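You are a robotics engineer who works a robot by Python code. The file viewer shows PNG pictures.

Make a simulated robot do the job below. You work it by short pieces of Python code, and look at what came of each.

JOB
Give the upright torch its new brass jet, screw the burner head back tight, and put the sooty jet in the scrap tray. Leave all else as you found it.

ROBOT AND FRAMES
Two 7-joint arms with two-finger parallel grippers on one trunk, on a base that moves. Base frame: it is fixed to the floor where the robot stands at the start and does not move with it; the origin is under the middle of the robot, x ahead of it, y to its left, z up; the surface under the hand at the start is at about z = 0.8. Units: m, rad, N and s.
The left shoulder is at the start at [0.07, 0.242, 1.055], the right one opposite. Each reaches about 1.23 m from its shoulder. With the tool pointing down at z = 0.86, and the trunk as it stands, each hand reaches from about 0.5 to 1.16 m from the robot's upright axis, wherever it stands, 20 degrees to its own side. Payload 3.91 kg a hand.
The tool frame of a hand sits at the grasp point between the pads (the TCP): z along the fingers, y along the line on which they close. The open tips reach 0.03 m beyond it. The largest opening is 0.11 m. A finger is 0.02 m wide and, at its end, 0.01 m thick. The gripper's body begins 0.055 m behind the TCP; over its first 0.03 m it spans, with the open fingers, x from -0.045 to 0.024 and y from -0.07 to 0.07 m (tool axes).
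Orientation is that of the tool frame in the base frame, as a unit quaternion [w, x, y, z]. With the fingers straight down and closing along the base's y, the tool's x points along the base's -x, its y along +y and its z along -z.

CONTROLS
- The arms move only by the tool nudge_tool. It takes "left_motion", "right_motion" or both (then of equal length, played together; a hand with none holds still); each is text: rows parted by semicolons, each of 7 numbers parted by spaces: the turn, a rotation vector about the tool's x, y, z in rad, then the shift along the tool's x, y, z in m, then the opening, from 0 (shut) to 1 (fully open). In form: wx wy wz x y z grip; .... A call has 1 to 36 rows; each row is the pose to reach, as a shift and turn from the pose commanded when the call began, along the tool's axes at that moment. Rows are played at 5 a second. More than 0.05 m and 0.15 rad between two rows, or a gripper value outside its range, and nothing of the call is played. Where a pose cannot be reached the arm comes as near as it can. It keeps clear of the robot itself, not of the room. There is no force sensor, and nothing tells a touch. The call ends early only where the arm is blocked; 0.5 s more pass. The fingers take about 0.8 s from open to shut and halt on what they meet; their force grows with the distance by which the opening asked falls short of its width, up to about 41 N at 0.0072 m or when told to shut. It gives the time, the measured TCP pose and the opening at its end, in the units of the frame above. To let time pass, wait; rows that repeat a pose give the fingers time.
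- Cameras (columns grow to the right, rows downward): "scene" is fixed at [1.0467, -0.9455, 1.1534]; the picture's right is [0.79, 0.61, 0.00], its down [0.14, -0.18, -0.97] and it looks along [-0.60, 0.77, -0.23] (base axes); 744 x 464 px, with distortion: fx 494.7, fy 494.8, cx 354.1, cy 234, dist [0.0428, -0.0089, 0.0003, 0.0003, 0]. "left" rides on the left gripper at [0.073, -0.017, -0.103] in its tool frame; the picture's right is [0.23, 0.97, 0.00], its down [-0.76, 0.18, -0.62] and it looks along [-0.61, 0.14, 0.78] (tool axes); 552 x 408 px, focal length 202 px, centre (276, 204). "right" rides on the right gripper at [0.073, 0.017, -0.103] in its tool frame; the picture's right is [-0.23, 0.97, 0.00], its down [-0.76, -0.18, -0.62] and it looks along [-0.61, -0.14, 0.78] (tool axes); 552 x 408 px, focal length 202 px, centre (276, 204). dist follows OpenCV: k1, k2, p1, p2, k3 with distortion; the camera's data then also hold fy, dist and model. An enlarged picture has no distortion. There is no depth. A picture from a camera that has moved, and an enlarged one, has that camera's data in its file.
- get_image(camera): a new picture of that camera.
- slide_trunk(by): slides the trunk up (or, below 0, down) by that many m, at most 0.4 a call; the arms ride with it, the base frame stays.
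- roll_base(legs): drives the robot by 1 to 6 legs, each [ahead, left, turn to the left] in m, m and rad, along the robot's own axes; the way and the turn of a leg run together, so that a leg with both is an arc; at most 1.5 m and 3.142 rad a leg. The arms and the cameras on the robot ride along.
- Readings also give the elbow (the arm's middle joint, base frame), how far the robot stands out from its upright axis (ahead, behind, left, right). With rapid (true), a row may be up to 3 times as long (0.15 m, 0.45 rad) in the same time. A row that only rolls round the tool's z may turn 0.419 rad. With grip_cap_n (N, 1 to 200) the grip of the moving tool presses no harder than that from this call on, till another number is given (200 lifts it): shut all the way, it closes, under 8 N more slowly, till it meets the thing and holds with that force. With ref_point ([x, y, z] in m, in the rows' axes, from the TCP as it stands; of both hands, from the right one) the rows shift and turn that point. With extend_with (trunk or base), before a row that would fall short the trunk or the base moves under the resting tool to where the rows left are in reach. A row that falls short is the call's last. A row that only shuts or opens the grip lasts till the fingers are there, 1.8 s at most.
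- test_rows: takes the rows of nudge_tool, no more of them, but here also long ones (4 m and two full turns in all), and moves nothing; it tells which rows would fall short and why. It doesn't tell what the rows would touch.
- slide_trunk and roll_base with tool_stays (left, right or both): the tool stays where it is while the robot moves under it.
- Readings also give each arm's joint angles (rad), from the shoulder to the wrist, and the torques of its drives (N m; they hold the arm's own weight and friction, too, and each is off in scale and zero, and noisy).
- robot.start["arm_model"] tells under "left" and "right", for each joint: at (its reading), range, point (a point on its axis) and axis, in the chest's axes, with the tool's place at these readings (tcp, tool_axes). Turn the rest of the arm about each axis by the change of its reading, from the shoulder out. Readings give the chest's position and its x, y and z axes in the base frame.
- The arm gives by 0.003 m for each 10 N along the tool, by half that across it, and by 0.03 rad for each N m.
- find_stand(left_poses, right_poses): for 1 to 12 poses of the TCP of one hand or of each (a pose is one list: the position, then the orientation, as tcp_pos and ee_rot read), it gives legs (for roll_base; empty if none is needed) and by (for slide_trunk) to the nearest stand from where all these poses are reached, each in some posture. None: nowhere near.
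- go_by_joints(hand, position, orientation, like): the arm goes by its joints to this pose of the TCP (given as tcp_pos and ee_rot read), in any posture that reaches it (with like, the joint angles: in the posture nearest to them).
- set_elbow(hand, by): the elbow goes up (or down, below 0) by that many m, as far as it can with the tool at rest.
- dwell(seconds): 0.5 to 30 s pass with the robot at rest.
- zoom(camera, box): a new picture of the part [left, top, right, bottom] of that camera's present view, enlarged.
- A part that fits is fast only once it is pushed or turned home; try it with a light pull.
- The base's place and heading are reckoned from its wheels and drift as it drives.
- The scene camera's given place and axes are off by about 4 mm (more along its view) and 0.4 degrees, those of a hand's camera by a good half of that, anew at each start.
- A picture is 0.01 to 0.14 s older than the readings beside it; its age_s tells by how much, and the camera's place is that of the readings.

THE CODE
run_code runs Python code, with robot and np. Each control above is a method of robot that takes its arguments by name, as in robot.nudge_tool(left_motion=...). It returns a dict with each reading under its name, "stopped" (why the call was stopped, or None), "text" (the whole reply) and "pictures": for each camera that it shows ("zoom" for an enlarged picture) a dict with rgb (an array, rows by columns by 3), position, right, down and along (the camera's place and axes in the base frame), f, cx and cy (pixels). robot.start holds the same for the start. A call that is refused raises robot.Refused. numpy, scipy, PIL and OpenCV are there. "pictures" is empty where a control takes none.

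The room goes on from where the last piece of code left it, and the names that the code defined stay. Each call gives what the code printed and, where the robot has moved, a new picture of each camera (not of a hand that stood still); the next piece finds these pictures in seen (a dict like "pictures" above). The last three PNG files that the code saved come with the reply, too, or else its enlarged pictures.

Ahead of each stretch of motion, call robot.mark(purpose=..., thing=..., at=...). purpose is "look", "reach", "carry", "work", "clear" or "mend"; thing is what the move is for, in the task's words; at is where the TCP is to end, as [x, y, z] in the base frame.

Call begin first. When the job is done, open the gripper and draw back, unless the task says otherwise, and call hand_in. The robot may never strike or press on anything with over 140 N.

Request:
begin()

```text
The code runs in /workdir/runs/start0.
clock: 0.0
left_tcp_pos: [0.472, 0.5163, 1.1736]
left_ee_rot: [-0.001, 0.001, 1.0, 0.0]
left_gripper_width: 0.1097
left_joint angles: [0.375, 2.0, 0.045, 2.129, 2.147, -1.705, 0.527]
left_joint torques: [14.28, 37.49, 14.62, -11.74, -0.47, -0.29, 0.11]
left_elbow: [0.0187, 0.7323, 1.2821]
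right_tcp_pos: [0.7397, 0.0262, 1.1461]
right_ee_rot: [0.0, 0.0, 1.0, 0.0]
right_gripper_width: 0.1098
right_joint angles: [1.676, 0.365, -1.154, 1.634, -1.44, 2.012, -1.824]
right_joint torques: [41.97, -0.84, 23.04, -3.74, 0.05, -0.27, -0.64]
right_elbow: [0.5823, -0.4051, 1.1271]
trunk travel left (down, up): [-0.5, 0.44]
robot x, y, heading: [-0.003, -0.0009, -0.003]
stands out: [0.795, 0.27, 0.836, 0.491]
chest position: [0.0075, 0.0032, 1.0551]
chest axes: [[1.0, 0.0, -0.0074], [0.0, 1.0, -0.0035], [0.0074, 0.0035, 1.0]]
at 0 s; pictures: scene, right, left
```

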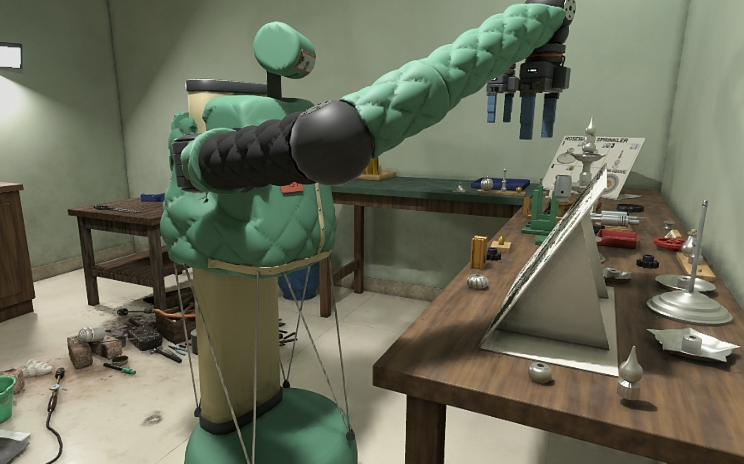

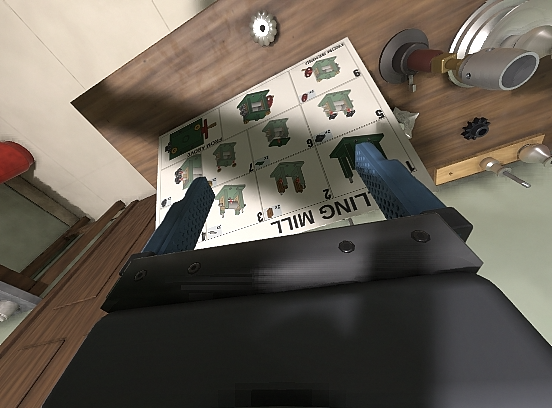

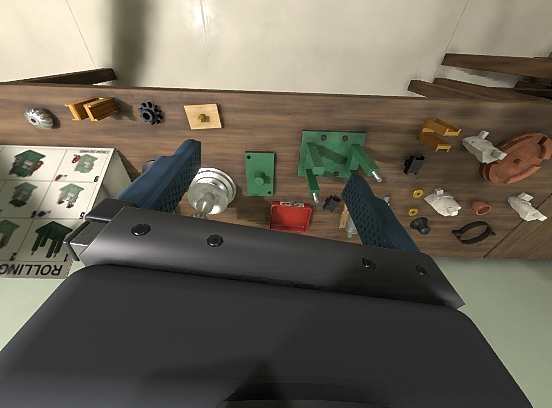

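```python
from PIL import Image
import json
print(robot.start.keys())
for k,v in robot.start.items():
    if k not in('pictures','text'): print(k, v)
for c,p in robot.start['pictures'].items():
    print(c,{k:v for k,v in p.items() if k!='rgb'})
def Z(cam, box, name=None):
    r=robot.zoom(camera=cam, box=box)
    p=r['pictures']['zoom']
    if name: Image.fromarray(p['rgb']).save(name)
    return p
a=Z('scene',[450,110,744,300],'a.png')
b=Z('scene',[450,230,744,420],'b.png')
c=Z('right',[360,0,552,190],'c.png')
print(a['rgb'].shape)
```

```text
dict_keys(['stopped', 'text', 'clock', 'left_tcp_pos', 'left_ee_rot', 'left_gripper_width', 'left_joint angles', 'left_joint torques', 'left_elbow', 'right_tcp_pos', 'right_ee_rot', 'right_gripper_width', 'right_joint angles', 'right_joint torques', 'right_elbow', 'trunk travel left (down, up)', 'robot x, y, heading', 'stands out', 'chest position', 'chest axes', 'pictures', 'arm_model'])
stopped None
clock 0.0
left_tcp_pos [0.472, 0.5163, 1.1736]
left_ee_rot [-0.001, 0.001, 1.0, 0.0]
left_gripper_width 0.1097
left_joint angles [0.375, 2.0, 0.045, 2.129, 2.147, -1.705, 0.527]
left_joint torques [14.28, 37.49, 14.62, -11.74, -0.47, -0.29, 0.11]
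left_elbow [0.0187, 0.7323, 1.2821]
right_tcp_pos [0.7397, 0.0262, 1.1461]
right_ee_rot [0.0, 0.0, 1.0, 0.0]
right_gripper_width 0.1098
right_joint angles [1.676, 0.365, -1.154, 1.634, -1.44, 2.012, -1.824]
right_joint torques [41.97, -0.84, 23.04, -3.74, 0.05, -0.27, -0.64]
right_elbow [0.5823, -0.4051, 1.1271]
trunk travel left (down, up) [-0.5, 0.44]
robot x, y, heading [-0.003, -0.0009, -0.003]
stands out [0.795, 0.27, 0.836, 0.491]
chest position [0.0075, 0.0032, 1.0551]
chest axes [[1.0, 0.0, -0.0074], [0.0, 1.0, -0.0035], [0.0074, 0.0035, 1.0]]
arm_model {'left': {'at': [0.37612, 2.0005, 0.04555, 2.13017, 2.14623, -1.70519, 0.52657], 'range': [[-1.15192, 2.96706], [-0.40143, 2.56563], [-2.56563, 2.56563], [0.03491, 2.51327], [-2.86234, 2.86234], [-2.00713, 2.00713], [-3.00197, 3.00197]], 'point': [[0.0622, 0.1522, 0.0017], [0.0622, 0.2388, 0.002], [0.0369, 0.3861, 0.0652], [0.0117, 0.729, 0.228], [0.1612, 0.6774, 0.2711], [0.4514, 0.5081, 0.3195], [0.4522, 0.5084, 0.2645]], 'axis': [[0.0, -1.0, -0.0035], [0.9274, -0.0013, 0.3742], [0.1559, -0.9077, -0.3895], [0.382, 0.419, -0.8237], [-0.8548, 0.4989, -0.1426], [-0.5025, -0.8645, -0.0123], [-0.0138, -0.0062, 0.9999]], 'slides': [False, False, False, False, False, False, False], 'tcp': [0.4541, 0.5093, 0.1296], 'tool_axes': [[-0.9999, 0.0001, -0.0138], [0.0, 1.0, 0.0062], [0.0138, 0.0062, -0.9999]]}, 'right': {'at': [1.67482, 0.3646, -1.15331, 1.63328, -1.43937, 2.01167, -1.82369], 'range': [[-1.15192, 2.96706], [-0.40143, 2.56563], [-2.56563, 2.56563], [0.03491, 2.51327], [-2.86234, 2.86234], [-2.00713, 2.00713], [-3.00197, 3.00197]], 'point': [[0.0622, -0.1595, 0.0006], [0.0622, -0.2462, 0.0003], [0.2128, -0.3041, 0.017], [0.5747, -0.4075, 0.0723], [0.6449, -0.2793, 0.1466], [0.7197, 0.0171, 0.2942], [0.7205, 0.0175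, 0.2392]], 'axis': [[0.0, -1.0, -0.0035], [0.1112, 0.0034, -0.9938], [0.9285, -0.3568, 0.1027], [-0.2453, -0.3818, 0.8911], [0.2203, 0.8732, 0.4348], [-0.9681, 0.2503, -0.0121], [0.014, 0.0057, -0.9999]], 'slides': [False, False, False, False, False, False, False], 'tcp': [0.7223, 0.0182, 0.1042], 'tool_axes': [[-0.9999, 0.0001, -0.014], [0.0001, 1.0, 0.0057], [0.014, 0.0057, -0.9999]]}}
scene {'position': array([ 1.0467, -0.9455,  1.1534]), 'right': array([0.7909, 0.612 , 0.    ]), 'down': array([ 0.1408, -0.182 , -0.9732]), 'along': array([-0.5956,  0.7696, -0.2301]), 'f': 494.7, 'cx': 354.1, 'cy': 234.0, 'fy': 494.8, 'dist': array([ 0.0428, -0.0089,  0.0003,  0.0003,  0.    ]), 'model': 'radial', 'age_s': 0.026}
right {'position': array([0.6683, 0.0423, 1.2497]), 'right': array([ 0.2273,  0.9738, -0.0036]), 'down': array([ 0.7632, -0.1759,  0.6218]), 'along': array([ 0.6048, -0.1442, -0.7832]), 'f': 202.1, 'cx': 276.0, 'cy': 204.0, 'age_s': 0.016}
left {'position': array([0.3979, 0.5   , 1.2766]), 'right': array([-2.262e-01,  9.741e-01,  1.000e-04]), 'down': array([0.7633, 0.1772, 0.6213]), 'along': array([ 0.6051,  0.1406, -0.7836]), 'f': 202.1, 'cx': 276.0, 'cy': 204.0, 'age_s': 0.015}
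(462, 744, 3)
at 0 s; pictures: a.png, b.png, c.png
```

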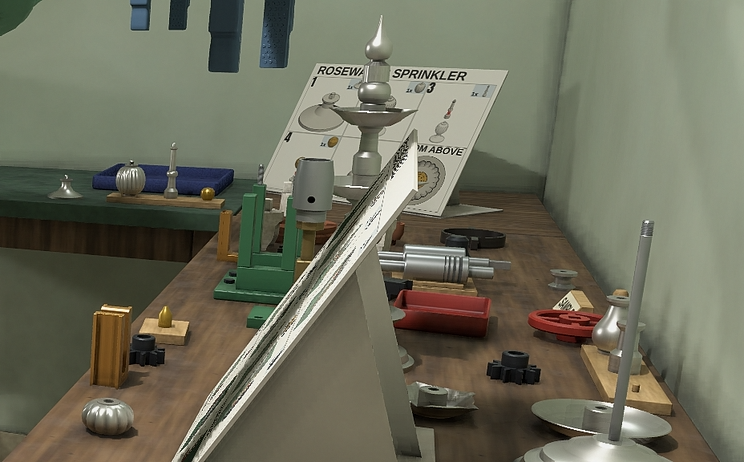

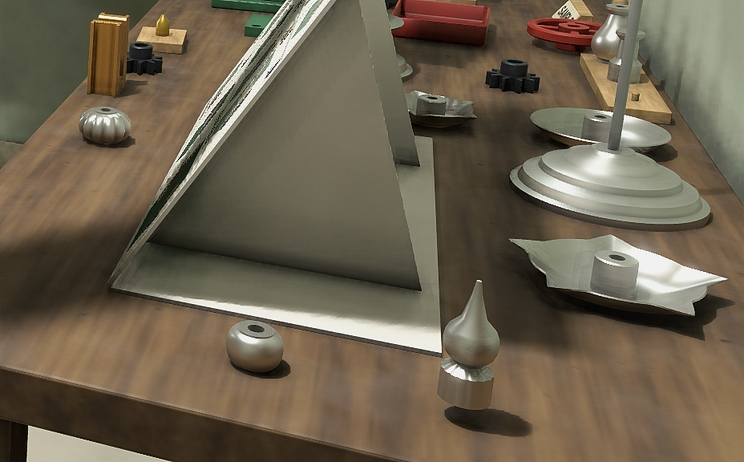

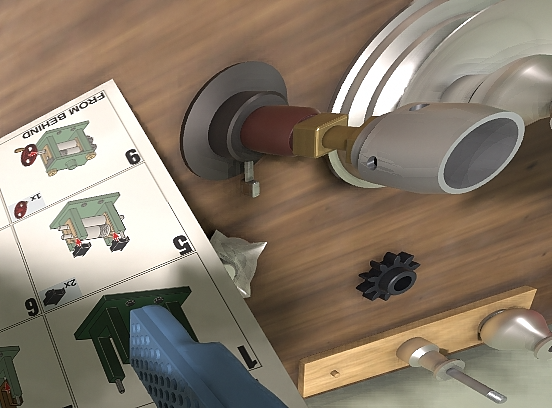

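```python
a=Z('left',[130,80,330,240],'a.png')
b=Z('left',[240,110,440,260],'b.png')
c=Z('scene',[520,155,640,245],'c.png')
```

```text
at 0 s; pictures: a.png, b.png, c.png
```

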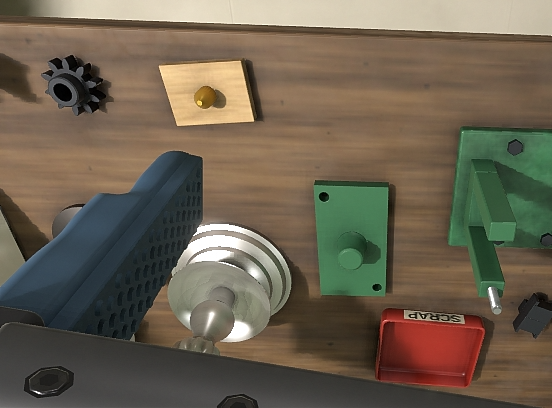

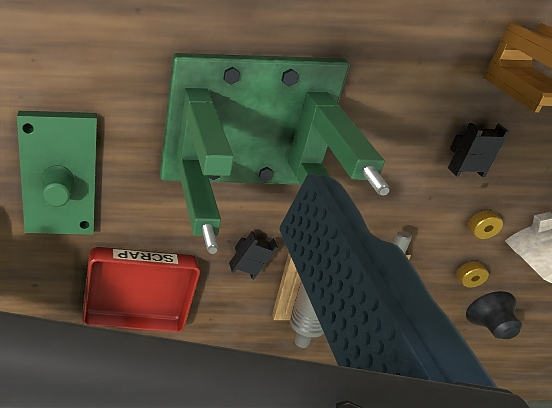

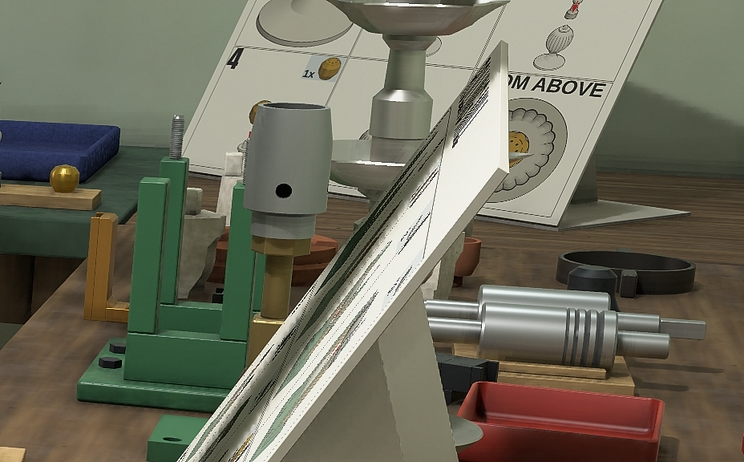

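```python
a=Z('left',[170,90,240,145],'a.png')
b=Z('scene',[470,215,530,270],'b.png')
c=Z('right',[400,20,550,120],'c.png')
```

```text
at 0 s; pictures: a.png, b.png, c.png
```

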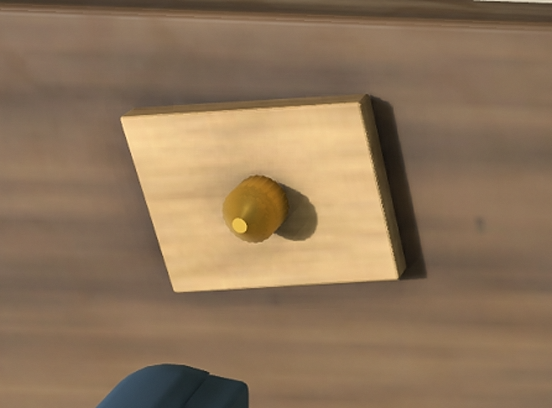

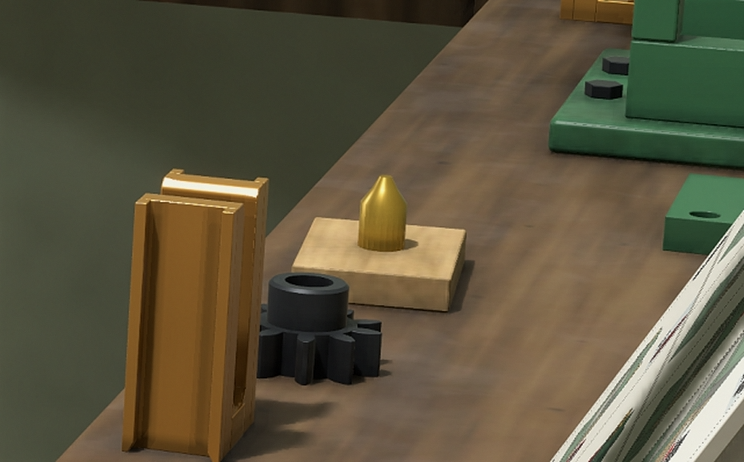

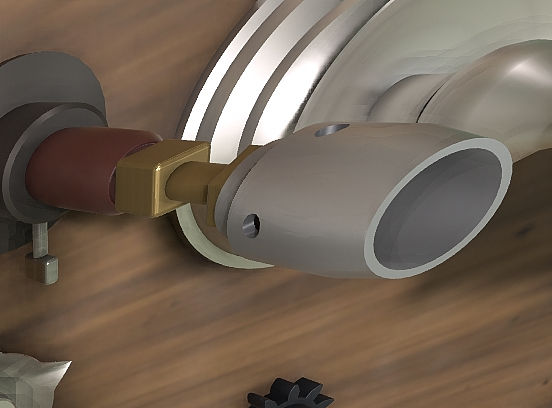

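```python
import cv2
def ray(p,u,v):
    if 'dist' in p and p.get('dist') is not None and np.any(p['dist']):
        K=np.array([[p['f'],0,p['cx']],[0,p.get('fy',p['f']),p['cy']],[0,0,1]])
        x,y=cv2.undistortPoints(np.array([[[u,v]]],float),K,np.array(p['dist']))[0,0]
    else:
        x,y=(u-p['cx'])/p['f'],(v-p['cy'])/p.get('fy',p['f'])
    d=np.array(p['along'])+x*np.array(p['right'])+y*np.array(p['down'])
    return np.array(p['position'],float),d/np.linalg.norm(d)
def onz(p,u,v,z):
    o,d=ray(p,u,v); return o+d*(z-o[2])/d[2]
def tri(*rs):
    A=np.zeros((3,3));b=np.zeros(3)
    for o,d in rs:
        M=np.eye(3)-np.outer(d,d);A+=M;b+=M@o
    x=np.linalg.solve(A,b)
    return x,[round(float(np.linalg.norm(np.cross(x-o,d))),4) for o,d in rs]
def proj(p,X):
    d=np.array(X)-p['position']
    x=d@p['right']/(d@p['along']);y=d@p['down']/(d@p['along'])
    if 'dist' in p and p.get('dist') is not None and np.any(p['dist']):
        k1,k2,p1,p2,k3=p['dist'];r2=x*x+y*y;s=1+k1*r2+k2*r2*r2
        x,y=x*s+2*p1*x*y+p2*(r2+2*x*x),y*s+p1*(r2+2*y*y)+2*p2*x*y
    return np.array([p['cx']+p['f']*x,p['cy']+p.get('fy',p['f'])*y])
np.set_printoptions(precision=4,suppress=True)
jl,js,tr=a,b,c
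for p in (a,b,c): print({k:v for k,v in p.items() if k!='rgb'})
print('jet tip',tri(ray(jl,239,226),ray(js,385,176)))
ts=Z('scene',[520,155,640,245])
print('head top',tri(ray(tr,438,207),ray(ts,294,106)))
print('hole',tri(ray(tr,251,225),ray(ts,283,190)))
print('block corner',tri(ray(jl,174,291),ray(js,450,282)))
print('block corner',tri(ray(jl,398,279),ray(js,465,230)))
print('block corner',tri(ray(jl,360,102),ray(js,316,218)))
print('block corner',tri(ray(jl,121,117),ray(js,291,268)))
```

```text
{'position': array([0.3979, 0.5   , 1.2766]), 'right': array([-0.2262,  0.9741,  0.0001]), 'down': array([0.7633, 0.1772, 0.6213]), 'along': array([ 0.6051,  0.1406, -0.7836]), 'f': 1499.4, 'cx': 802.7, 'cy': 845.7, 'age_s': 0.015}
{'position': array([ 1.0467, -0.9455,  1.1534]), 'right': array([0.7909, 0.612 , 0.    ]), 'down': array([ 0.1408, -0.182 , -0.9732]), 'along': array([-0.5956,  0.7696, -0.2301]), 'f': 4165.3, 'cx': -851.2, 'cy': 159.4, 'age_s': 0.026}
{'position': array([0.6683, 0.0423, 1.2497]), 'right': array([ 0.2273,  0.9738, -0.0036]), 'down': array([ 0.7632, -0.1759,  0.6218]), 'along': array([ 0.6048, -0.1442, -0.7832]), 'f': 743.8, 'cx': -456.3, 'cy': 697.1, 'age_s': 0.016}
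jet tip (array([0.5533, 0.3703, 0.8311]), [0.0052, 0.0052])
head top (array([0.7332, 0.2531, 1.0241]), [0.0059, 0.0059])
hole (array([0.7369, 0.2361, 0.9883]), [0.0061, 0.0061])
block corner (array([0.587 , 0.3437, 0.8059]), [0.0049, 0.0049])
block corner (array([0.567 , 0.4109, 0.8068]), [0.0052, 0.0052])
block corner (array([0.5197, 0.397 , 0.8059]), [0.0048, 0.0048])
block corner (array([0.5394, 0.3296, 0.8054]), [0.0051, 0.0051])
at 0 s; pictures: 011_zoom.png
```

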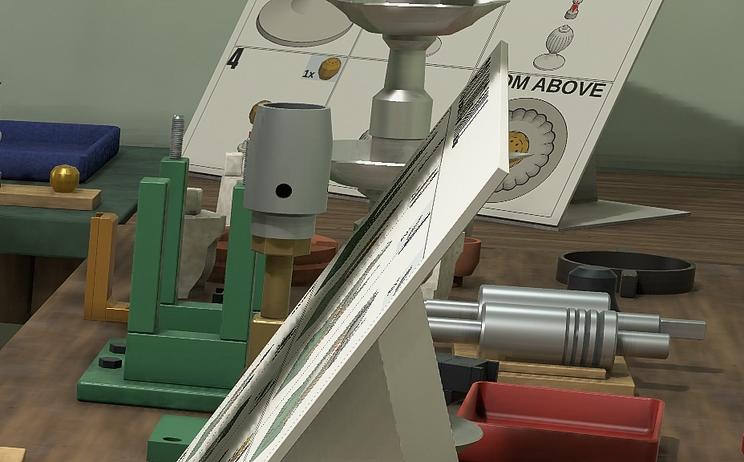

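```python
def ortho(p,z,x0,x1,y0,y1,s=1000):
    ys=np.arange(y1,y0,-1/s); xs=np.arange(x1,x0,-1/s)
    Y,X=np.meshgrid(ys,xs)
    D=np.stack([X,Y,np.full_like(X,z)],-1)-p['position']
    a=D@p['along']
    u=p['cx']+p['f']*(D@p['right'])/a; v=p['cy']+p['f']*(D@p['down'])/a
    u[a<=0]=-1
    im=cv2.remap(p['rgb'],u.astype(np.float32),v.astype(np.float32),cv2.INTER_LINEAR)
    im=im.copy()
    for x in np.arange(np.ceil(x0*10)/10,x1,0.1):
        r=int((x1-x)*s);cv2.line(im,(0,r),(im.shape[1],r),(0,255,255),1);cv2.putText(im,'%.1f'%x,(2,r-2),0,0.4,(0,255,255))
    for y in np.arange(np.ceil(y0*10)/10,y1,0.1):
        c=int((y1-y)*s);cv2.line(im,(c,0),(c,im.shape[0]),(0,255,255),1);cv2.putText(im,'%.1f'%y,(c+2,12),0,0.4,(0,255,255))
    return im
L0=Z('left',[0,60,400,356]); R0=Z('right',[200,0,552,260])
Image.fromarray(ortho(L0,0.797,0.42,1.1,-0.1,0.9)).save('a.png')
Image.fromarray(ortho(R0,0.797,0.42,1.1,-0.2,0.7)).save('b.png')
Image.fromarray(R0['rgb']).resize((1104,816)).save('c.png')
```

```text
at 0 s; pictures: a.png, b.png, c.png
```

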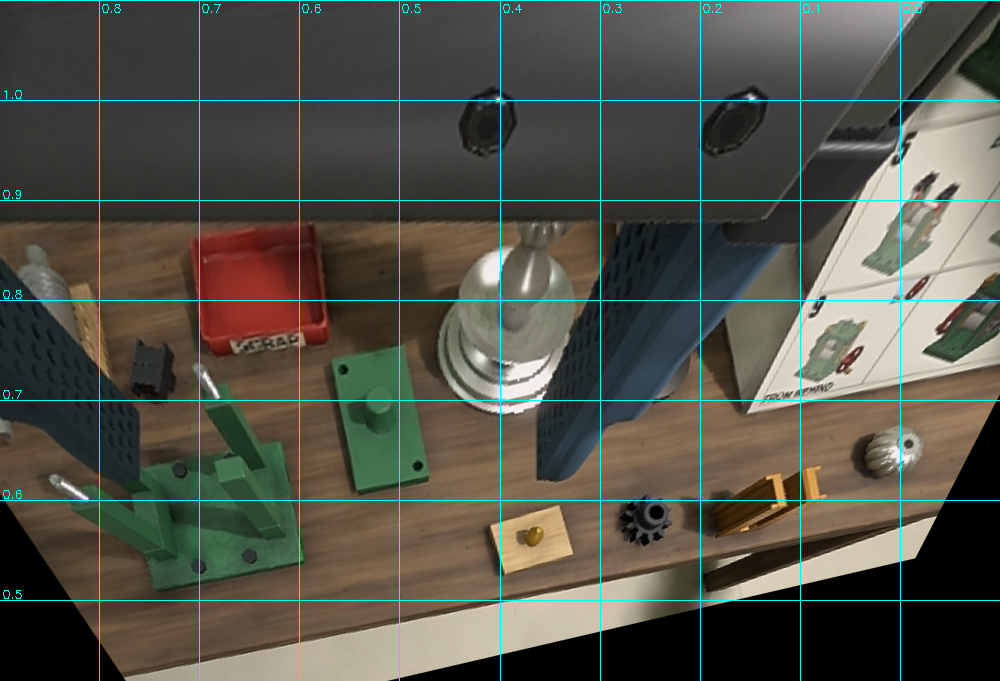

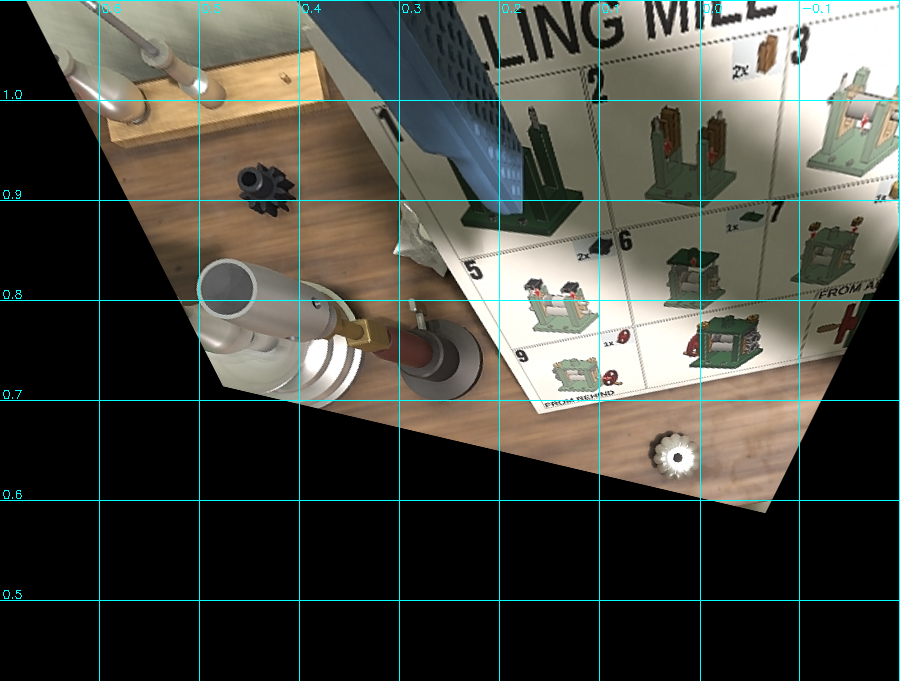

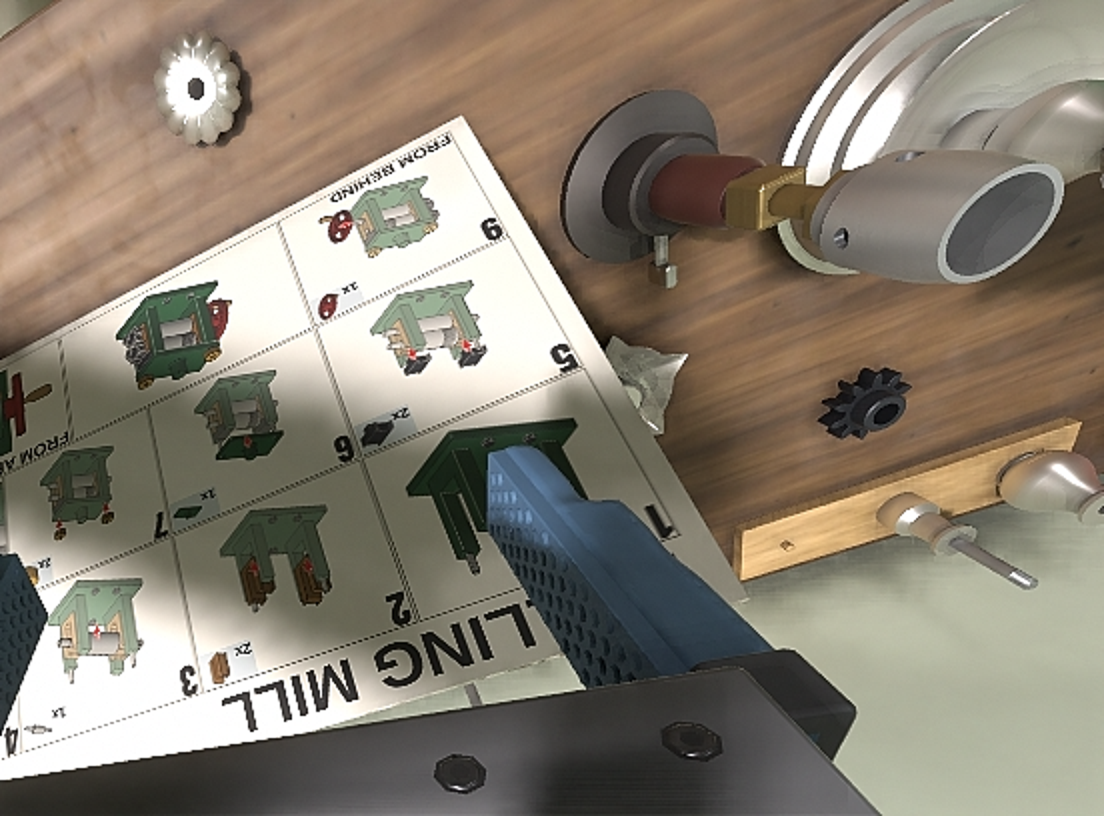

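```python
sa=Z('scene',[535,110,645,200],'a.png')
sb=Z('scene',[470,0,600,145],'b.png')
la=Z('left',[165,155,255,225],'c.png')
```

```text
at 0 s; pictures: a.png, b.png, c.png
```

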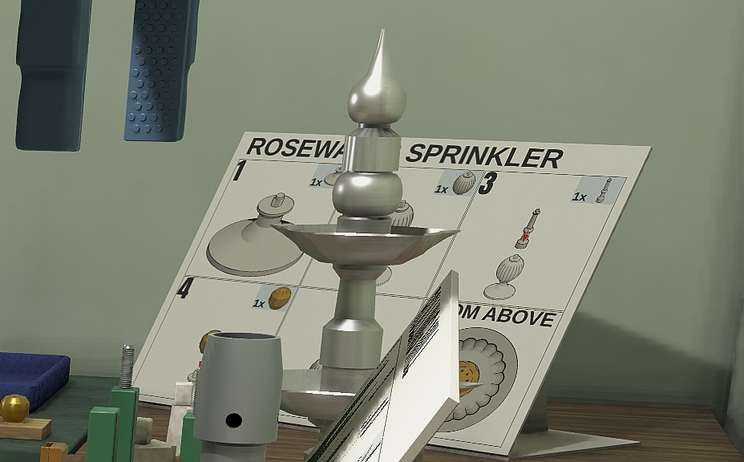

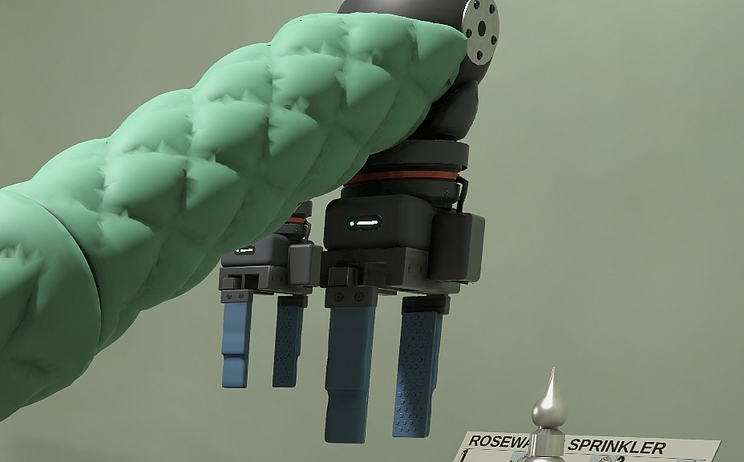

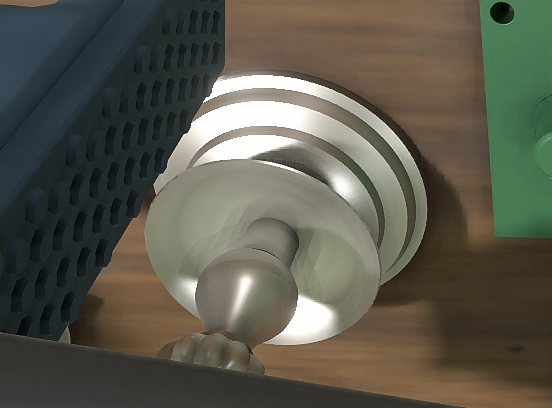

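```python
from scipy.spatial.transform import Rotation as Rot
def Rq(q): return Rot.from_quat([q[1],q[2],q[3],q[0]]).as_matrix()
S=robot.start
for h in('right','left'):
    P=np.array(S[h+'_tcp_pos']);R=Rq(S[h+'_ee_rot'])
    for sy in(-1,1):
        for sx in (-1,1):
            print(h,sy,sx,proj(sb,P+R@np.array([sx*0.01,sy*0.055,0.03])),proj(sb,P+R@np.array([sx*0.01,sy*0.065,0.03])))
def onaxis(p,u,v,xy):
    o,d=ray(p,u,v); t=((np.array(xy)-o[:2])@d[:2])/(d[:2]@d[:2]); X=o+t*d
    n=np.array([d[1],-d[0]]);n/=np.linalg.norm(n)
    return round(X[2],4), round(float((X[:2]-xy)@n),4)
for nm,(u,v) in dict(tip=(383,29),bulbL=(348,102),bulbR=(407,102),ballL=(331,193),ballR=(403,193),dishL=(273,226),dishR=(460,231),dish2R=(481,385)).items():
    print(nm,onaxis(sa,u,v,(0.75,0.395)))
for nm,(u,v) in dict(topL=(257,105),topR=(331,108),botL=(244,207),botR=(327,210),b2L=(251,235),b2R=(314,237),nutL=(251,249),nutR=(310,253),neckL=(263,290),neckR=(291,290),block=(270,320)).items():
    print(nm,onaxis(ts,u,v,(0.735,0.253)))
print('card TL',tri(ray(R0,745/2,600/2),ray(sa,455,271)))
print('card BL',onz(R0,462/2,115/2,0.797))
```

```text
right -1 -1 [379.0429 436.9136] [373.0874 437.5108]
right -1 1 [343.4504 436.0111] [337.2681 436.5926]
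right 1 -1 [438.3529 430.9662] [443.2383 430.4763]
right 1 1 [405.0961 430.2128] [410.1802 429.7346]
left -1 -1 [260.1961 379.7109] [255.8063 379.7725]
left -1 1 [238.7831 379.572 ] [234.3147 379.6323]
left 1 -1 [305.5272 379.0747] [309.3971 379.0203]
left 1 1 [284.9502 378.9485] [288.8936 378.8952]
tip (np.float64(1.1544), -0.0101)
bulbL (np.float64(1.1203), -0.0219)
bulbR (np.float64(1.1206), 0.0036)
ballL (np.float64(1.0772), -0.0252)
ballR (np.float64(1.0779), 0.0062)
dishL (np.float64(1.0607), -0.0496)
dishR (np.float64(1.0608), 0.0325)
dish2R (np.float64(0.9883), 0.0491)
topL (np.float64(1.0208), -0.0221)
topR (np.float64(1.0209), 0.0085)
botL (np.float64(0.9745), -0.0236)
botR (np.float64(0.9752), 0.011)
b2L (np.float64(0.9619), -0.0195)
b2R (np.float64(0.9627), 0.0068)
nutL (np.float64(0.9555), -0.019)
nutR (np.float64(0.9553), 0.0058)
neckL (np.float64(0.937), -0.0123)
neckR (np.float64(0.9379), -0.0006)
block (np.float64(0.9234), -0.0082)
card TL (array([0.828 , 0.1838, 1.0637]), [0.0051, 0.0051])
card BL [0.6868 0.1625 0.797 ]
at 0 s; pictures: none, as the robot has not moved
```

```python
f1=Z('scene',[520,100,570,145],'a.png')
f2=Z('scene',[478,95,523,135],'b.png')
hr=Z('right',[482,45,552,97],'c.png')
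for h,f in(('right',f1),('left',f2)):
    P=np.array(S[h+'_tcp_pos']);R=Rq(S[h+'_ee_rot'])
    for sy in(-1,1):
        for sx in (-1,1):
            print(h,sy,sx,proj(f,P+R@np.array([sx*0.01,sy*0.055,0.03])),proj(f,P+R@np.array([sx*0.01,sy*0.065,0.03])))
```

```text
right -1 -1 [287.5074 384.3402] [268.4538 386.2509]
right -1 1 [173.6365 381.4529] [153.8575 383.3133]
right 1 -1 [477.2575 365.3125] [492.8875 363.7452]
right 1 1 [370.8593 362.9022] [387.1249 361.3723]
left -1 -1 [356.689  286.3152] [340.8635 286.5373]
left -1 1 [279.4942 285.8143] [263.3851 286.0318]
left 1 -1 [520.1096 284.0215] [534.0609 283.8256]
left 1 1 [445.9288 283.5665] [460.1446 283.3745]
at 0 s; pictures: a.png, b.png, c.png
```

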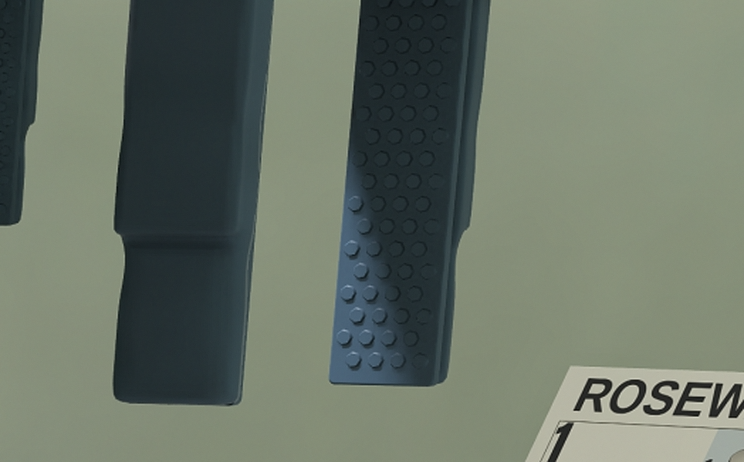

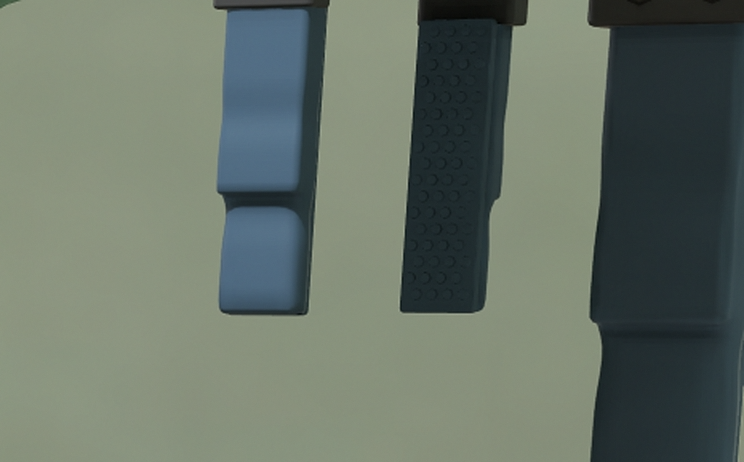

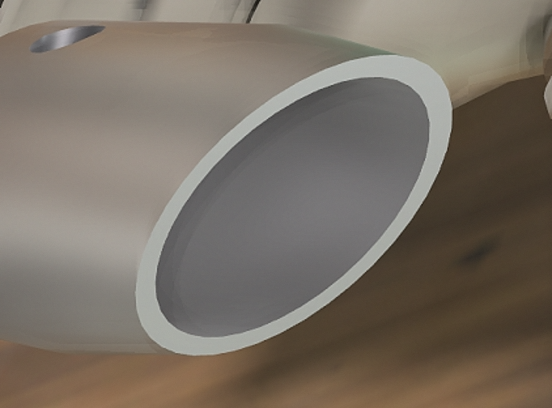

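```python
from scipy.optimize import least_squares
def corr(p,w,dp=np.zeros(3)):
    q=dict(p);M=Rot.from_rotvec(w).as_matrix()
    for k in('right','down','along'): q[k]=M@p[k]
    q['position']=p['position']+dp
    return q
PR=np.array(S['right_tcp_pos']);RR=Rq(S['right_ee_rot']);PL=np.array(S['left_tcp_pos']);RL=Rq(S['left_ee_rot'])
obs=[(f1,PR+RR@[0.01,0.055,0.03],(329.5,383)),(f1,PR+RR@[-0.01,0.055,0.03],(434,386)),(f1,PR+RR@[0.01,-0.065,0.03],(112,402)),(f1,PR+RR@[-0.01,-0.055,0.03],(242,405)),
     (f2,PL+RL@[0.01,0.055,0.03],(400,311)),(f2,PL+RL@[-0.01,0.055,0.03],(473,312)),(f2,PL+RL@[0.01,-0.065,0.03],(218,313)),(f2,PL+RL@[-0.01,-0.055,0.03],(309,314))]
def res(x): return np.r_[np.concatenate([proj(corr(p,x[:3],x[3:]),X)-uv for p,X,uv in obs])/3,x[3:]/0.004,x[:3]/0.007]
r=least_squares(res,np.zeros(6));SC=r.x;print(SC,res(SC)[:16]*3)
def sc(p): return corr(p,SC[:3],SC[3:])
print('jet tip',tri(ray(jl,239,226),ray(sc(js),385,176)))
print('head top',tri(ray(hr,294,206),ray(sc(ts),294,106)))
print('hole',tri(ray(tr,251,225),ray(sc(ts),283,190)))
print('card TL',tri(ray(R0,745/2,600/2),ray(sc(sa),455,271)))
for a_,b_ in (((174,291),(450,282)),((398,279),(465,230)),((360,102),(316,218)),((121,117),(291,268))): print('block',tri(ray(jl,*a_),ray(sc(js),*b_)))
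def circ(P):
    P=np.array(P)[:,:2];A=np.c_[2*P,np.ones(len(P))];x=np.linalg.lstsq(A,(P**2).sum(1),rcond=None)[0]
    r=np.sqrt(x[2]+x[:2]@x[:2]);return x[:2],r,np.abs(np.linalg.norm(P-x[:2],axis=1)-r).max()
print(circ([onz(hr,u,v,1.026) for u,v in((390,55),(452,110),(195,355),(136,295),(210,150),(380,258))]))
print(circ([onz(R0,u/2,v/2,0.802) for u,v in((670,90),(716,125),(566,205),(610,262),(610,115),(580,250))]))
for nm,(u,v) in dict(tip=(383,29),bulbL=(348,102),bulbR=(407,102),dishL=(273,226),dishR=(460,231),dish2R=(481,385)).items():
    print(nm,onaxis(sc(sa),u,v,(0.75,0.395)))
for nm,(u,v) in dict(topL=(257,105),topR=(331,108),botL=(244,207),botR=(327,210),b2L=(251,235),b2R=(314,237),nutL=(251,249),nutR=(310,253),neckL=(263,290),neckR=(291,290),block=(270,320)).items():
    print(nm,onaxis(sc(ts),u,v,(0.738,0.256)))
```

```text
[ 0.0045  0.0034 -0.0066  0.0003  0.0008 -0.0016] [-2.0168  0.6437 -0.7033 -0.0836 -0.6373  1.1571  2.3738 -0.8979 -0.4745
  0.087   0.3405 -0.5119 -0.3243  0.1396  1.57   -0.601 ]
jet tip (array([0.5567, 0.3735, 0.836 ]), [0.0001, 0.0001])
head top (array([0.7374, 0.2546, 1.0265]), [0.0013, 0.0013])
hole (array([0.7407, 0.2372, 0.991 ]), [0.0013, 0.0013])
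card TL (array([0.8327, 0.1862, 1.0647]), [0.0009, 0.0009])
block (array([0.5902, 0.3467, 0.8105]), [0.0003, 0.0003])
block (array([0.5705, 0.4136, 0.8116]), [0.0002, 0.0002])
block (array([0.5233, 0.4001, 0.8114]), [0.0004, 0.0004])
block (array([0.5425, 0.3332, 0.8105]), [0.0001, 0.0001])
(array([0.7394, 0.2558]), np.float64(0.01492467285925735), np.float64(4.865676584434389e-05))
(array([0.7399, 0.2596]), np.float64(0.04020206576600235), np.float64(0.000481034843128246))
tip (np.float64(1.1597), -0.0005)
bulbL (np.float64(1.1257), -0.0124)
bulbR (np.float64(1.1259), 0.0131)
dishL (np.float64(1.0662), -0.0402)
dishR (np.float64(1.0662), 0.0418)
dish2R (np.float64(0.9937), 0.0582)
topL (np.float64(1.0256), -0.0174)
topR (np.float64(1.0255), 0.0132)
botL (np.float64(0.9792), -0.0189)
botR (np.float64(0.9799), 0.0157)
b2L (np.float64(0.9666), -0.0149)
b2R (np.float64(0.9674), 0.0114)
nutL (np.float64(0.9602), -0.0144)
nutR (np.float64(0.96), 0.0104)
neckL (np.float64(0.9417), -0.0077)
neckR (np.float64(0.9426), 0.004)
block (np.float64(0.9281), -0.0036)
at 0 s; pictures: none, as the robot has not moved
```

```python
RD=np.diag([-1.,1,-1])
def Ry(yaw): return Rot.from_rotvec([0,0,yaw]).as_matrix()@RD
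cmd={'right':dict(P=PR.copy(),yaw=0.0,g=1.0),'left':dict(P=PL.copy(),yaw=-0.002,g=1.0)}
def rows_of(h,poses):
    c=cmd[h];R=Ry(c['yaw']);out=[]
    for P,yaw,g in poses:
        d=R.T@(np.array(P)-c['P'])
        out.append('0 0 %.5f %.5f %.5f %.5f %.4f'%(-(yaw-c['yaw']),*d,g))
    return '; '.join(out)
def show(r,hs=('right','left')):
    print('stopped',r['stopped'],'clock',r['clock'])
    for h in hs:
        if h+'_tcp_pos' not in r: continue
        R=Rq(r[h+'_ee_rot']);e=Rot.from_matrix(R@Ry(cmd[h]['yaw']).T).as_rotvec()
        print(h,'pos',r[h+'_tcp_pos'],'err',np.array(r[h+'_tcp_pos'])-cmd[h]['P'],'rot err',e,'w',r[h+'_gripper_width'],'\n  q',r[h+'_joint angles'],'\n  tau',r[h+'_joint torques'],'elbow',r[h+'_elbow'])
def play(right=None,left=None,**kw):
    a={}
    if right is not None: a['right_motion']=rows_of('right',right)
    if left is not None: a['left_motion']=rows_of('left',left)
    r=robot.nudge_tool(**a,**kw)
    for h,ps in(('right',right),('left',left)):
        if ps is not None: cmd[h]=dict(P=np.array(ps[-1][0],float),yaw=ps[-1][1],g=ps[-1][2])
    show(r,[h for h,ps in(('right',right),('left',left)) if ps is not None])
    if r['stopped']: print(r['text'])
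    return r
def test(h,poses): 
    r=robot.test_rows(**{h+'_motion':rows_of(h,poses)});print(r['text']);return r
def ease(n,a=0.2):
    t=np.linspace(0,1,2001);v=np.minimum(1,np.minimum(t,1-t)/a+0.15);s=np.cumsum(v);s=(s-s[0])/(s[-1]-s[0])
    return np.interp(np.arange(1,n+1)/n,t,s)
from scipy.interpolate import PchipInterpolator
def path(h,wps,n,a=0.2,start=None):
    # wps: (s, P, yaw, g), s in 0..1 ; smooth curve through them
    c=cmd[h] if start is None else start
    ss=[0]+[w[0] for w in wps];V=[np.r_[c['P'],c['yaw'],c['g']]]+[np.r_[w[1],w[2],w[3]] for w in wps]
    f=PchipInterpolator(ss,np.array(V));X=f(ease(n,a))
    d=np.diff(np.vstack([V[0],X]),axis=0)
    print(h,'max step',np.linalg.norm(d[:,:3],axis=1).max().round(4),np.abs(d[:,3]).max().round(3))
    return [(x[:3],x[3],float(np.clip(x[4],0,1))) for x in X]
AX=np.array([0.7385,0.2560])
ps=path('right',[(0.7,[0.735,0.225,1.125],-3.08,0.7),(1,[*AX,1.075],-4.4,0.55)],34,a=0.1)
test('right',ps)
test('right',[([*AX,1.1],-2,.5),([*AX,1.012],-4.4,.5)]+[([*AX,1.012],y,.5) for y in np.arange(-4.5,-5.3,-0.1)])
test('right',[([*AX,1.1],0,.5),([*AX,1.012],0,.5)]+[([*AX,1.012],y,.5) for y in np.arange(0.5,2,0.1)])
```

```text
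right max step 0.0123 0.139
every row is in reach
every row is in reach
right hand would fall short: row 12, 13, 14, 15, 16, 17 (row 12: joint 7 at its end (1 is at the shoulder); short by 0.001 m and 0.14 rad; another posture of the arm reaches the last pose; with extend_with the robot looks for a place from which the rows are in reach)
at 0 s; pictures: scene
```

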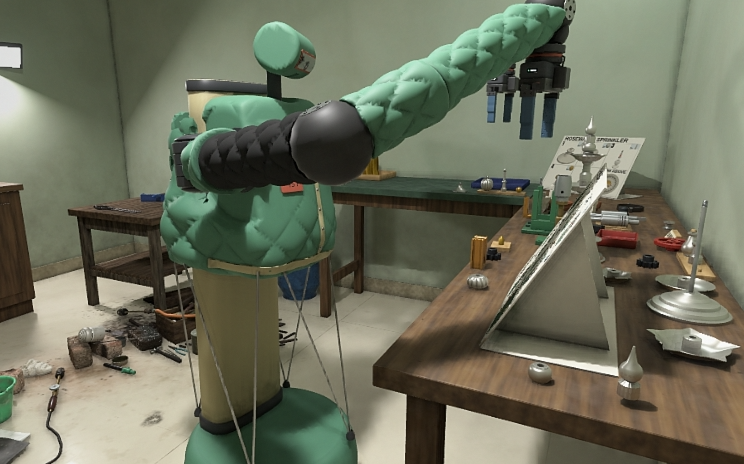

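```python
robot.mark(purpose='reach',thing='burner head',at=[*AX,1.012])
r=play(right=ps)
h1=Z('right',[176,100,376,248],'a.png')
s1=Z('scene',[510,120,630,230],'b.png')
```

```text
stopped None clock 7.9
right pos [0.7368, 0.2539, 1.0776] err [-0.0017 -0.0021  0.0026] rot err [-0.0016  0.0012  0.0014] w 0.061 
  q [2.204, -0.024, -1.993, 1.381, -0.848, 1.34, 2.435] 
  tau [38.25, 10.6, 18.66, -12.47, -0.07, -0.35, -0.71] elbow [0.5117, -0.1971, 1.3607]
at 8 s; pictures: scene, right, a.png, b.png
```

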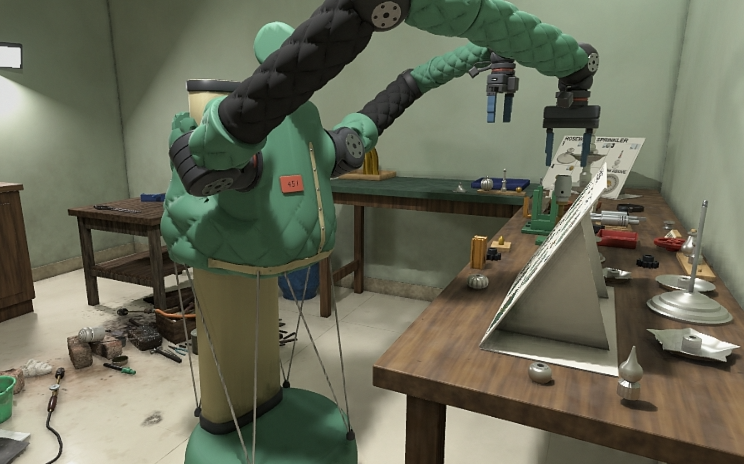

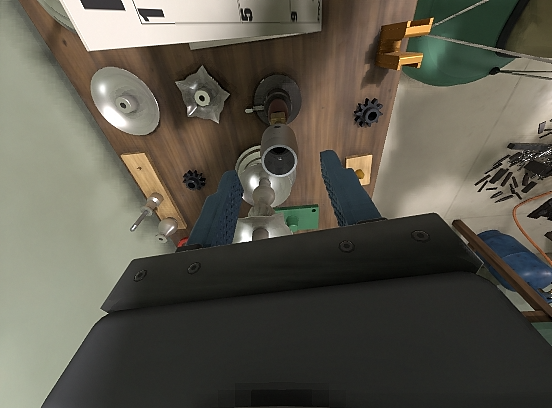

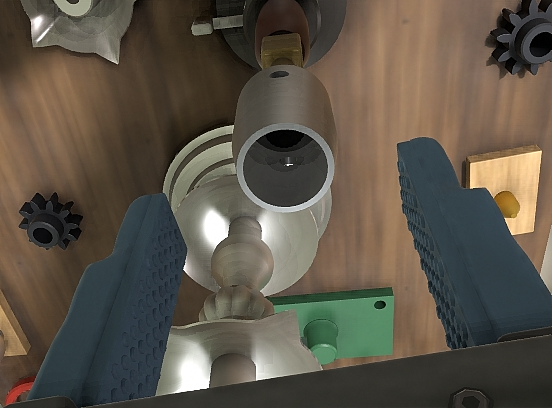

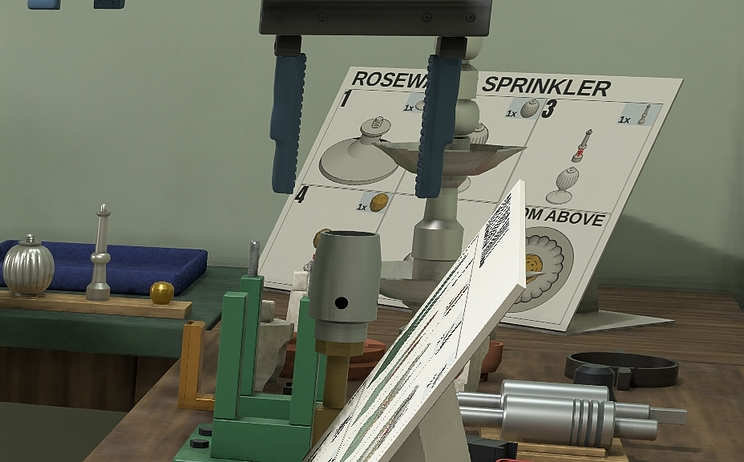

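```python
print(r['text'])
h2=Z('right',[246,130,326,190],'a.png')
h3=Z('right',[210,135,350,200],'b.png')
s2=Z('scene',[535,150,600,215],'c.png')
P=np.array(r['right_tcp_pos']);R=Rq(r['right_ee_rot']);w=r['right_gripper_width']
for sy in(-1,1):
    for sx in (-1,1):
        print(sy,sx,proj(h3,P+R@[sx*0.01,sy*w/2,0.03]),proj(sc(s2),P+R@[sx*0.01,sy*w/2,0.03]))
print(proj(h2,[*AX,1.026]))
```

```text
clock: 7.9
left_tcp_pos: [0.4716, 0.5163, 1.1735]
left_ee_rot: [-0.001, 0.001, 1.0, -0.001]
left_gripper_width: 0.1097
left_joint angles: [0.37, 2.004, 0.052, 2.131, 2.15, -1.703, 0.529]
left_joint torques: [14.62, 37.01, 14.66, -11.86, -0.45, -0.31, 0.08]
left_elbow: [0.0229, 0.731, 1.2827]
right_tcp_pos: [0.7368, 0.2539, 1.0776]
right_ee_rot: [0.001, 0.809, -0.588, 0.0]
right_gripper_width: 0.061
right_joint angles: [2.204, -0.024, -1.993, 1.381, -0.848, 1.34, 2.435]
right_joint torques: [38.25, 10.6, 18.66, -12.47, -0.07, -0.35, -0.71]
right_elbow: [0.5117, -0.1971, 1.3607]
right joints allow a turn about the tool's z of: [0.873, -5.585]
trunk travel left (down, up): [-0.5, 0.44]
robot x, y, heading: [-0.003, -0.0009, -0.003]
stands out: [0.798, 0.27, 0.837, 0.312]
chest position: [0.0065, 0.0056, 1.0534]
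chest axes: [[1.0, 0.0, -0.007], [0.0, 1.0, -0.0052], [0.007, 0.0052, 1.0]]
-1 -1 [119.8016 294.8287] [457.9244 114.6443]
-1 1 [ 83.9924 208.9288] [463.2309 120.0601]
1 -1 [422.2675 234.9544] [254.3587 108.6507]
1 1 [410.316  138.5721] [256.2774 113.8756]
[184.4436 213.2911]
at 8 s; pictures: a.png, b.png, c.png
```

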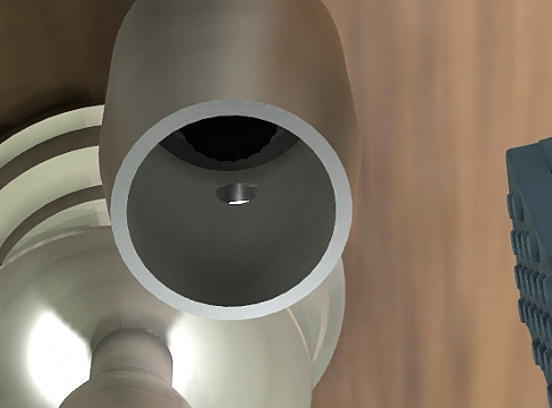

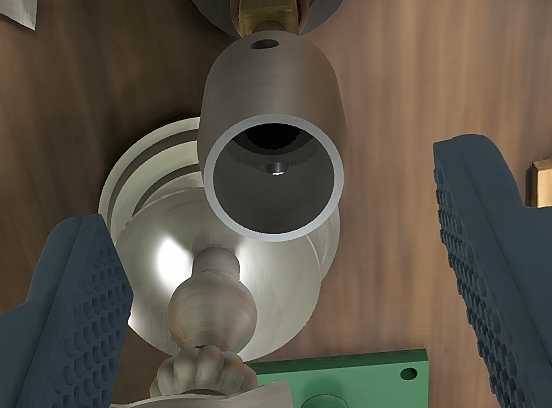

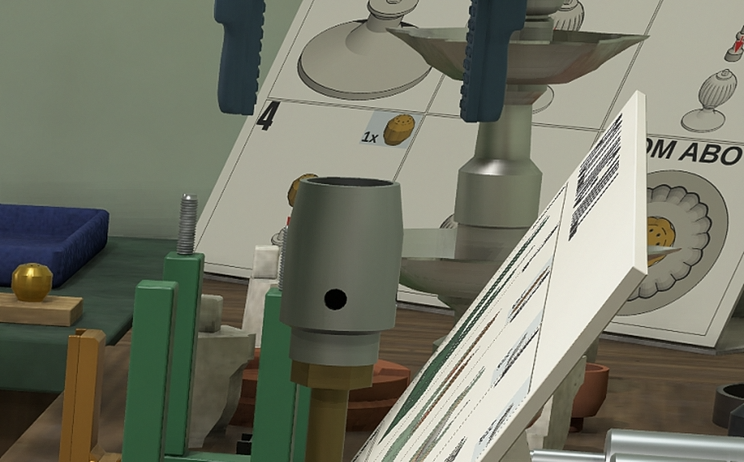

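```python
g1=Z('right',[222,162,252,184],'a.png')
g2=Z('right',[312,143,342,165],'b.png')
g3=Z('right',[170,55,330,173],'c.png')
r1=r
```

```text
at 8 s; pictures: a.png, b.png, c.png
```

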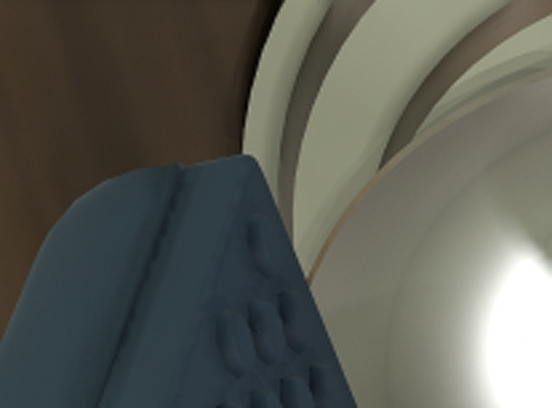

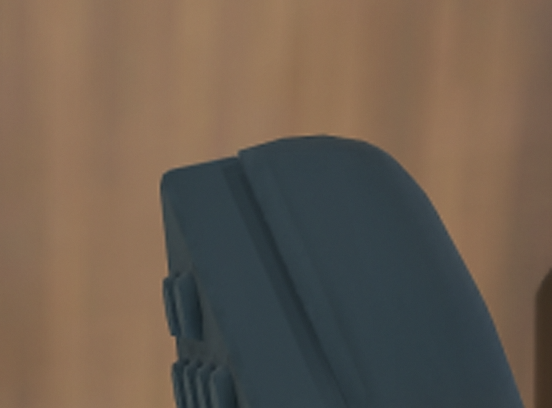

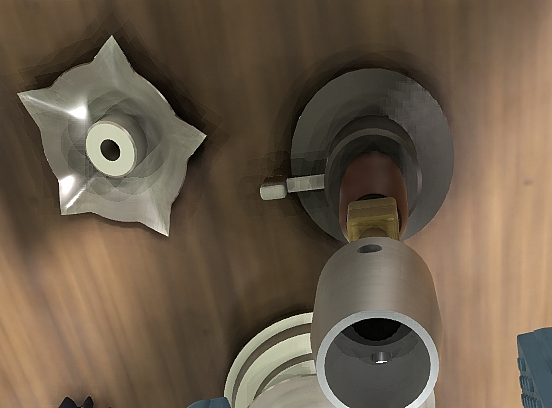

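```python
def hc(p,R,x):  # hand-camera correction x=(w,t) in tool axes
    return corr(p,R@x[:3],R@x[3:6])
P1=np.array(r1['right_tcp_pos']);R1=Rq(r1['right_ee_rot']);w1=r1['right_gripper_width']
rim1=[(390,55),(452,110),(195,355),(136,295),(210,150),(380,258)]
rim2=[(232,99),(111,212),(353,208),(232,320),(147,134),(318,286)]
foot1=[(u/2,v/2) for u,v in((670,90),(716,125),(566,205),(610,262),(610,115),(580,250))]
foot2=[(372,69),(454,150),(291,155),(430,222),(320,222),(315,92),(430,92)]
def res2(x):
    C=x[:6];s=x[6:12];ax=x[12:14];zt,rt,rf,dw=x[14:18];o=[]
    for p,R,pts,z,rr in((hr,RR,rim1,zt,rt),(h2,R1,rim2,zt,rt),(R0,RR,foot1,0.805,rf),(g3,R1,foot2,0.805,rf)):
        q=hc(p,R,C)
        o+=[(np.linalg.norm(onz(q,u,v,z)[:2]-ax)-rr)/(0.0004 if z>0.9 else 0.0015) for u,v in pts]
    for p,R,X,uv in((g1,R1,P1+R1@[0.01,-w1/2-dw,0.03],(252,154)),(g2,R1,P1+R1@[0.01,w1/2+dw,0.03],(160,173)),(R0,RR,PR+RR@[0.01,0.0549+dw,0.03],(244,225))):
        o+=list((proj(hc(p,R,C),X)-uv)/p['f']*0.15/0.0005)
    o+=list(np.concatenate([proj(corr(p,s[:3],s[3:]),X)-uv for p,X,uv in obs])/5)
    q=corr(s2,s[:3],s[3:])
    o+=list((proj(q,[*ax,zt])-(350,181))/1.5)
    o+=list((proj(q,P1+R1@[0,0,0.03])-(358.5,117))/1.5)
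    o+=list(C[:3]/0.004)+list(C[3:]/0.002)+list(s[:3]/0.007)+list(s[3:]/0.004)+[(rt-0.015)/0.0003,dw/0.001]
    return np.array(o)
x0=np.r_[np.zeros(6),SC,AX,1.026,0.015,0.04,0]
f=least_squares(res2,x0,x_scale=0.001);print(f.x);print(np.round(f.fun,1))
CR=f.x[:6];SC=f.x[6:12];AX=f.x[12:14].copy();print('axis',AX,'tcp',P1)
```

```text
[ 0.0041 -0.001  -0.0029  0.0036 -0.002  -0.0029  0.0049  0.0025 -0.0062
 -0.0002  0.0031 -0.0016  0.7359  0.2546  1.0265  0.015   0.0401  0.0007]
[-0.2 -0.3  0.   0.   0.1 -0.   0.2  0.2  0.3  0.1 -0.4  0.1 -0.2  0.7
 -0.6 -0.3 -0.2 -0.1 -0.2 -0.   0.4  0.3 -0.7  0.7  0.3  0.4  0.3 -2.1
  1.1  1.9 -1.4 -0.2  0.4  0.1  0.3 -0.   0.5  0.6  0.1  0.1  0.1  0.3
  0.   0.1  0.1  0.5 -0.  -0.3  0.2 -0.3 -0.9  1.  -0.3 -0.7  1.8 -1.
 -1.4  0.7  0.4 -0.9 -0.1  0.8 -0.4  0.1  0.7]
axis [0.7359 0.2546] tcp [0.7368 0.2539 1.0776]
at 8 s; pictures: none, as the robot has not moved
```

```python
cmd['right']['P']=P1.copy()
AX=np.array([0.7362,0.2544])
robot.mark(purpose='reach',thing='burner head',at=[*AX,1.010])
ps=path('right',[(1,[*AX,1.010],-4.78,0.45)],6,a=0.3)
ps+=[(ps[-1][0],-4.78,0.0)]
r=play(right=ps)
h1=Z('right',[176,60,376,208],'a.png')
s2=Z('scene',[535,150,600,215],'b.png')
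```

```text
right max step 0.0144 0.081
stopped None clock 10.4
right pos [0.7354, 0.255, 1.009] err [-0.0008  0.0006 -0.001 ] rot err [-0.0014  0.0015 -0.0003] w 0.0343 
  q [2.203, -0.061, -2.105, 1.428, -0.813, 1.204, 2.805] 
  tau [38.95, 13.4, 17.77, -14.33, -0.32, -0.55, -0.53] elbow [0.5132, -0.1775, 1.3581]
at 10 s; pictures: scene, right, a.png, b.png
```

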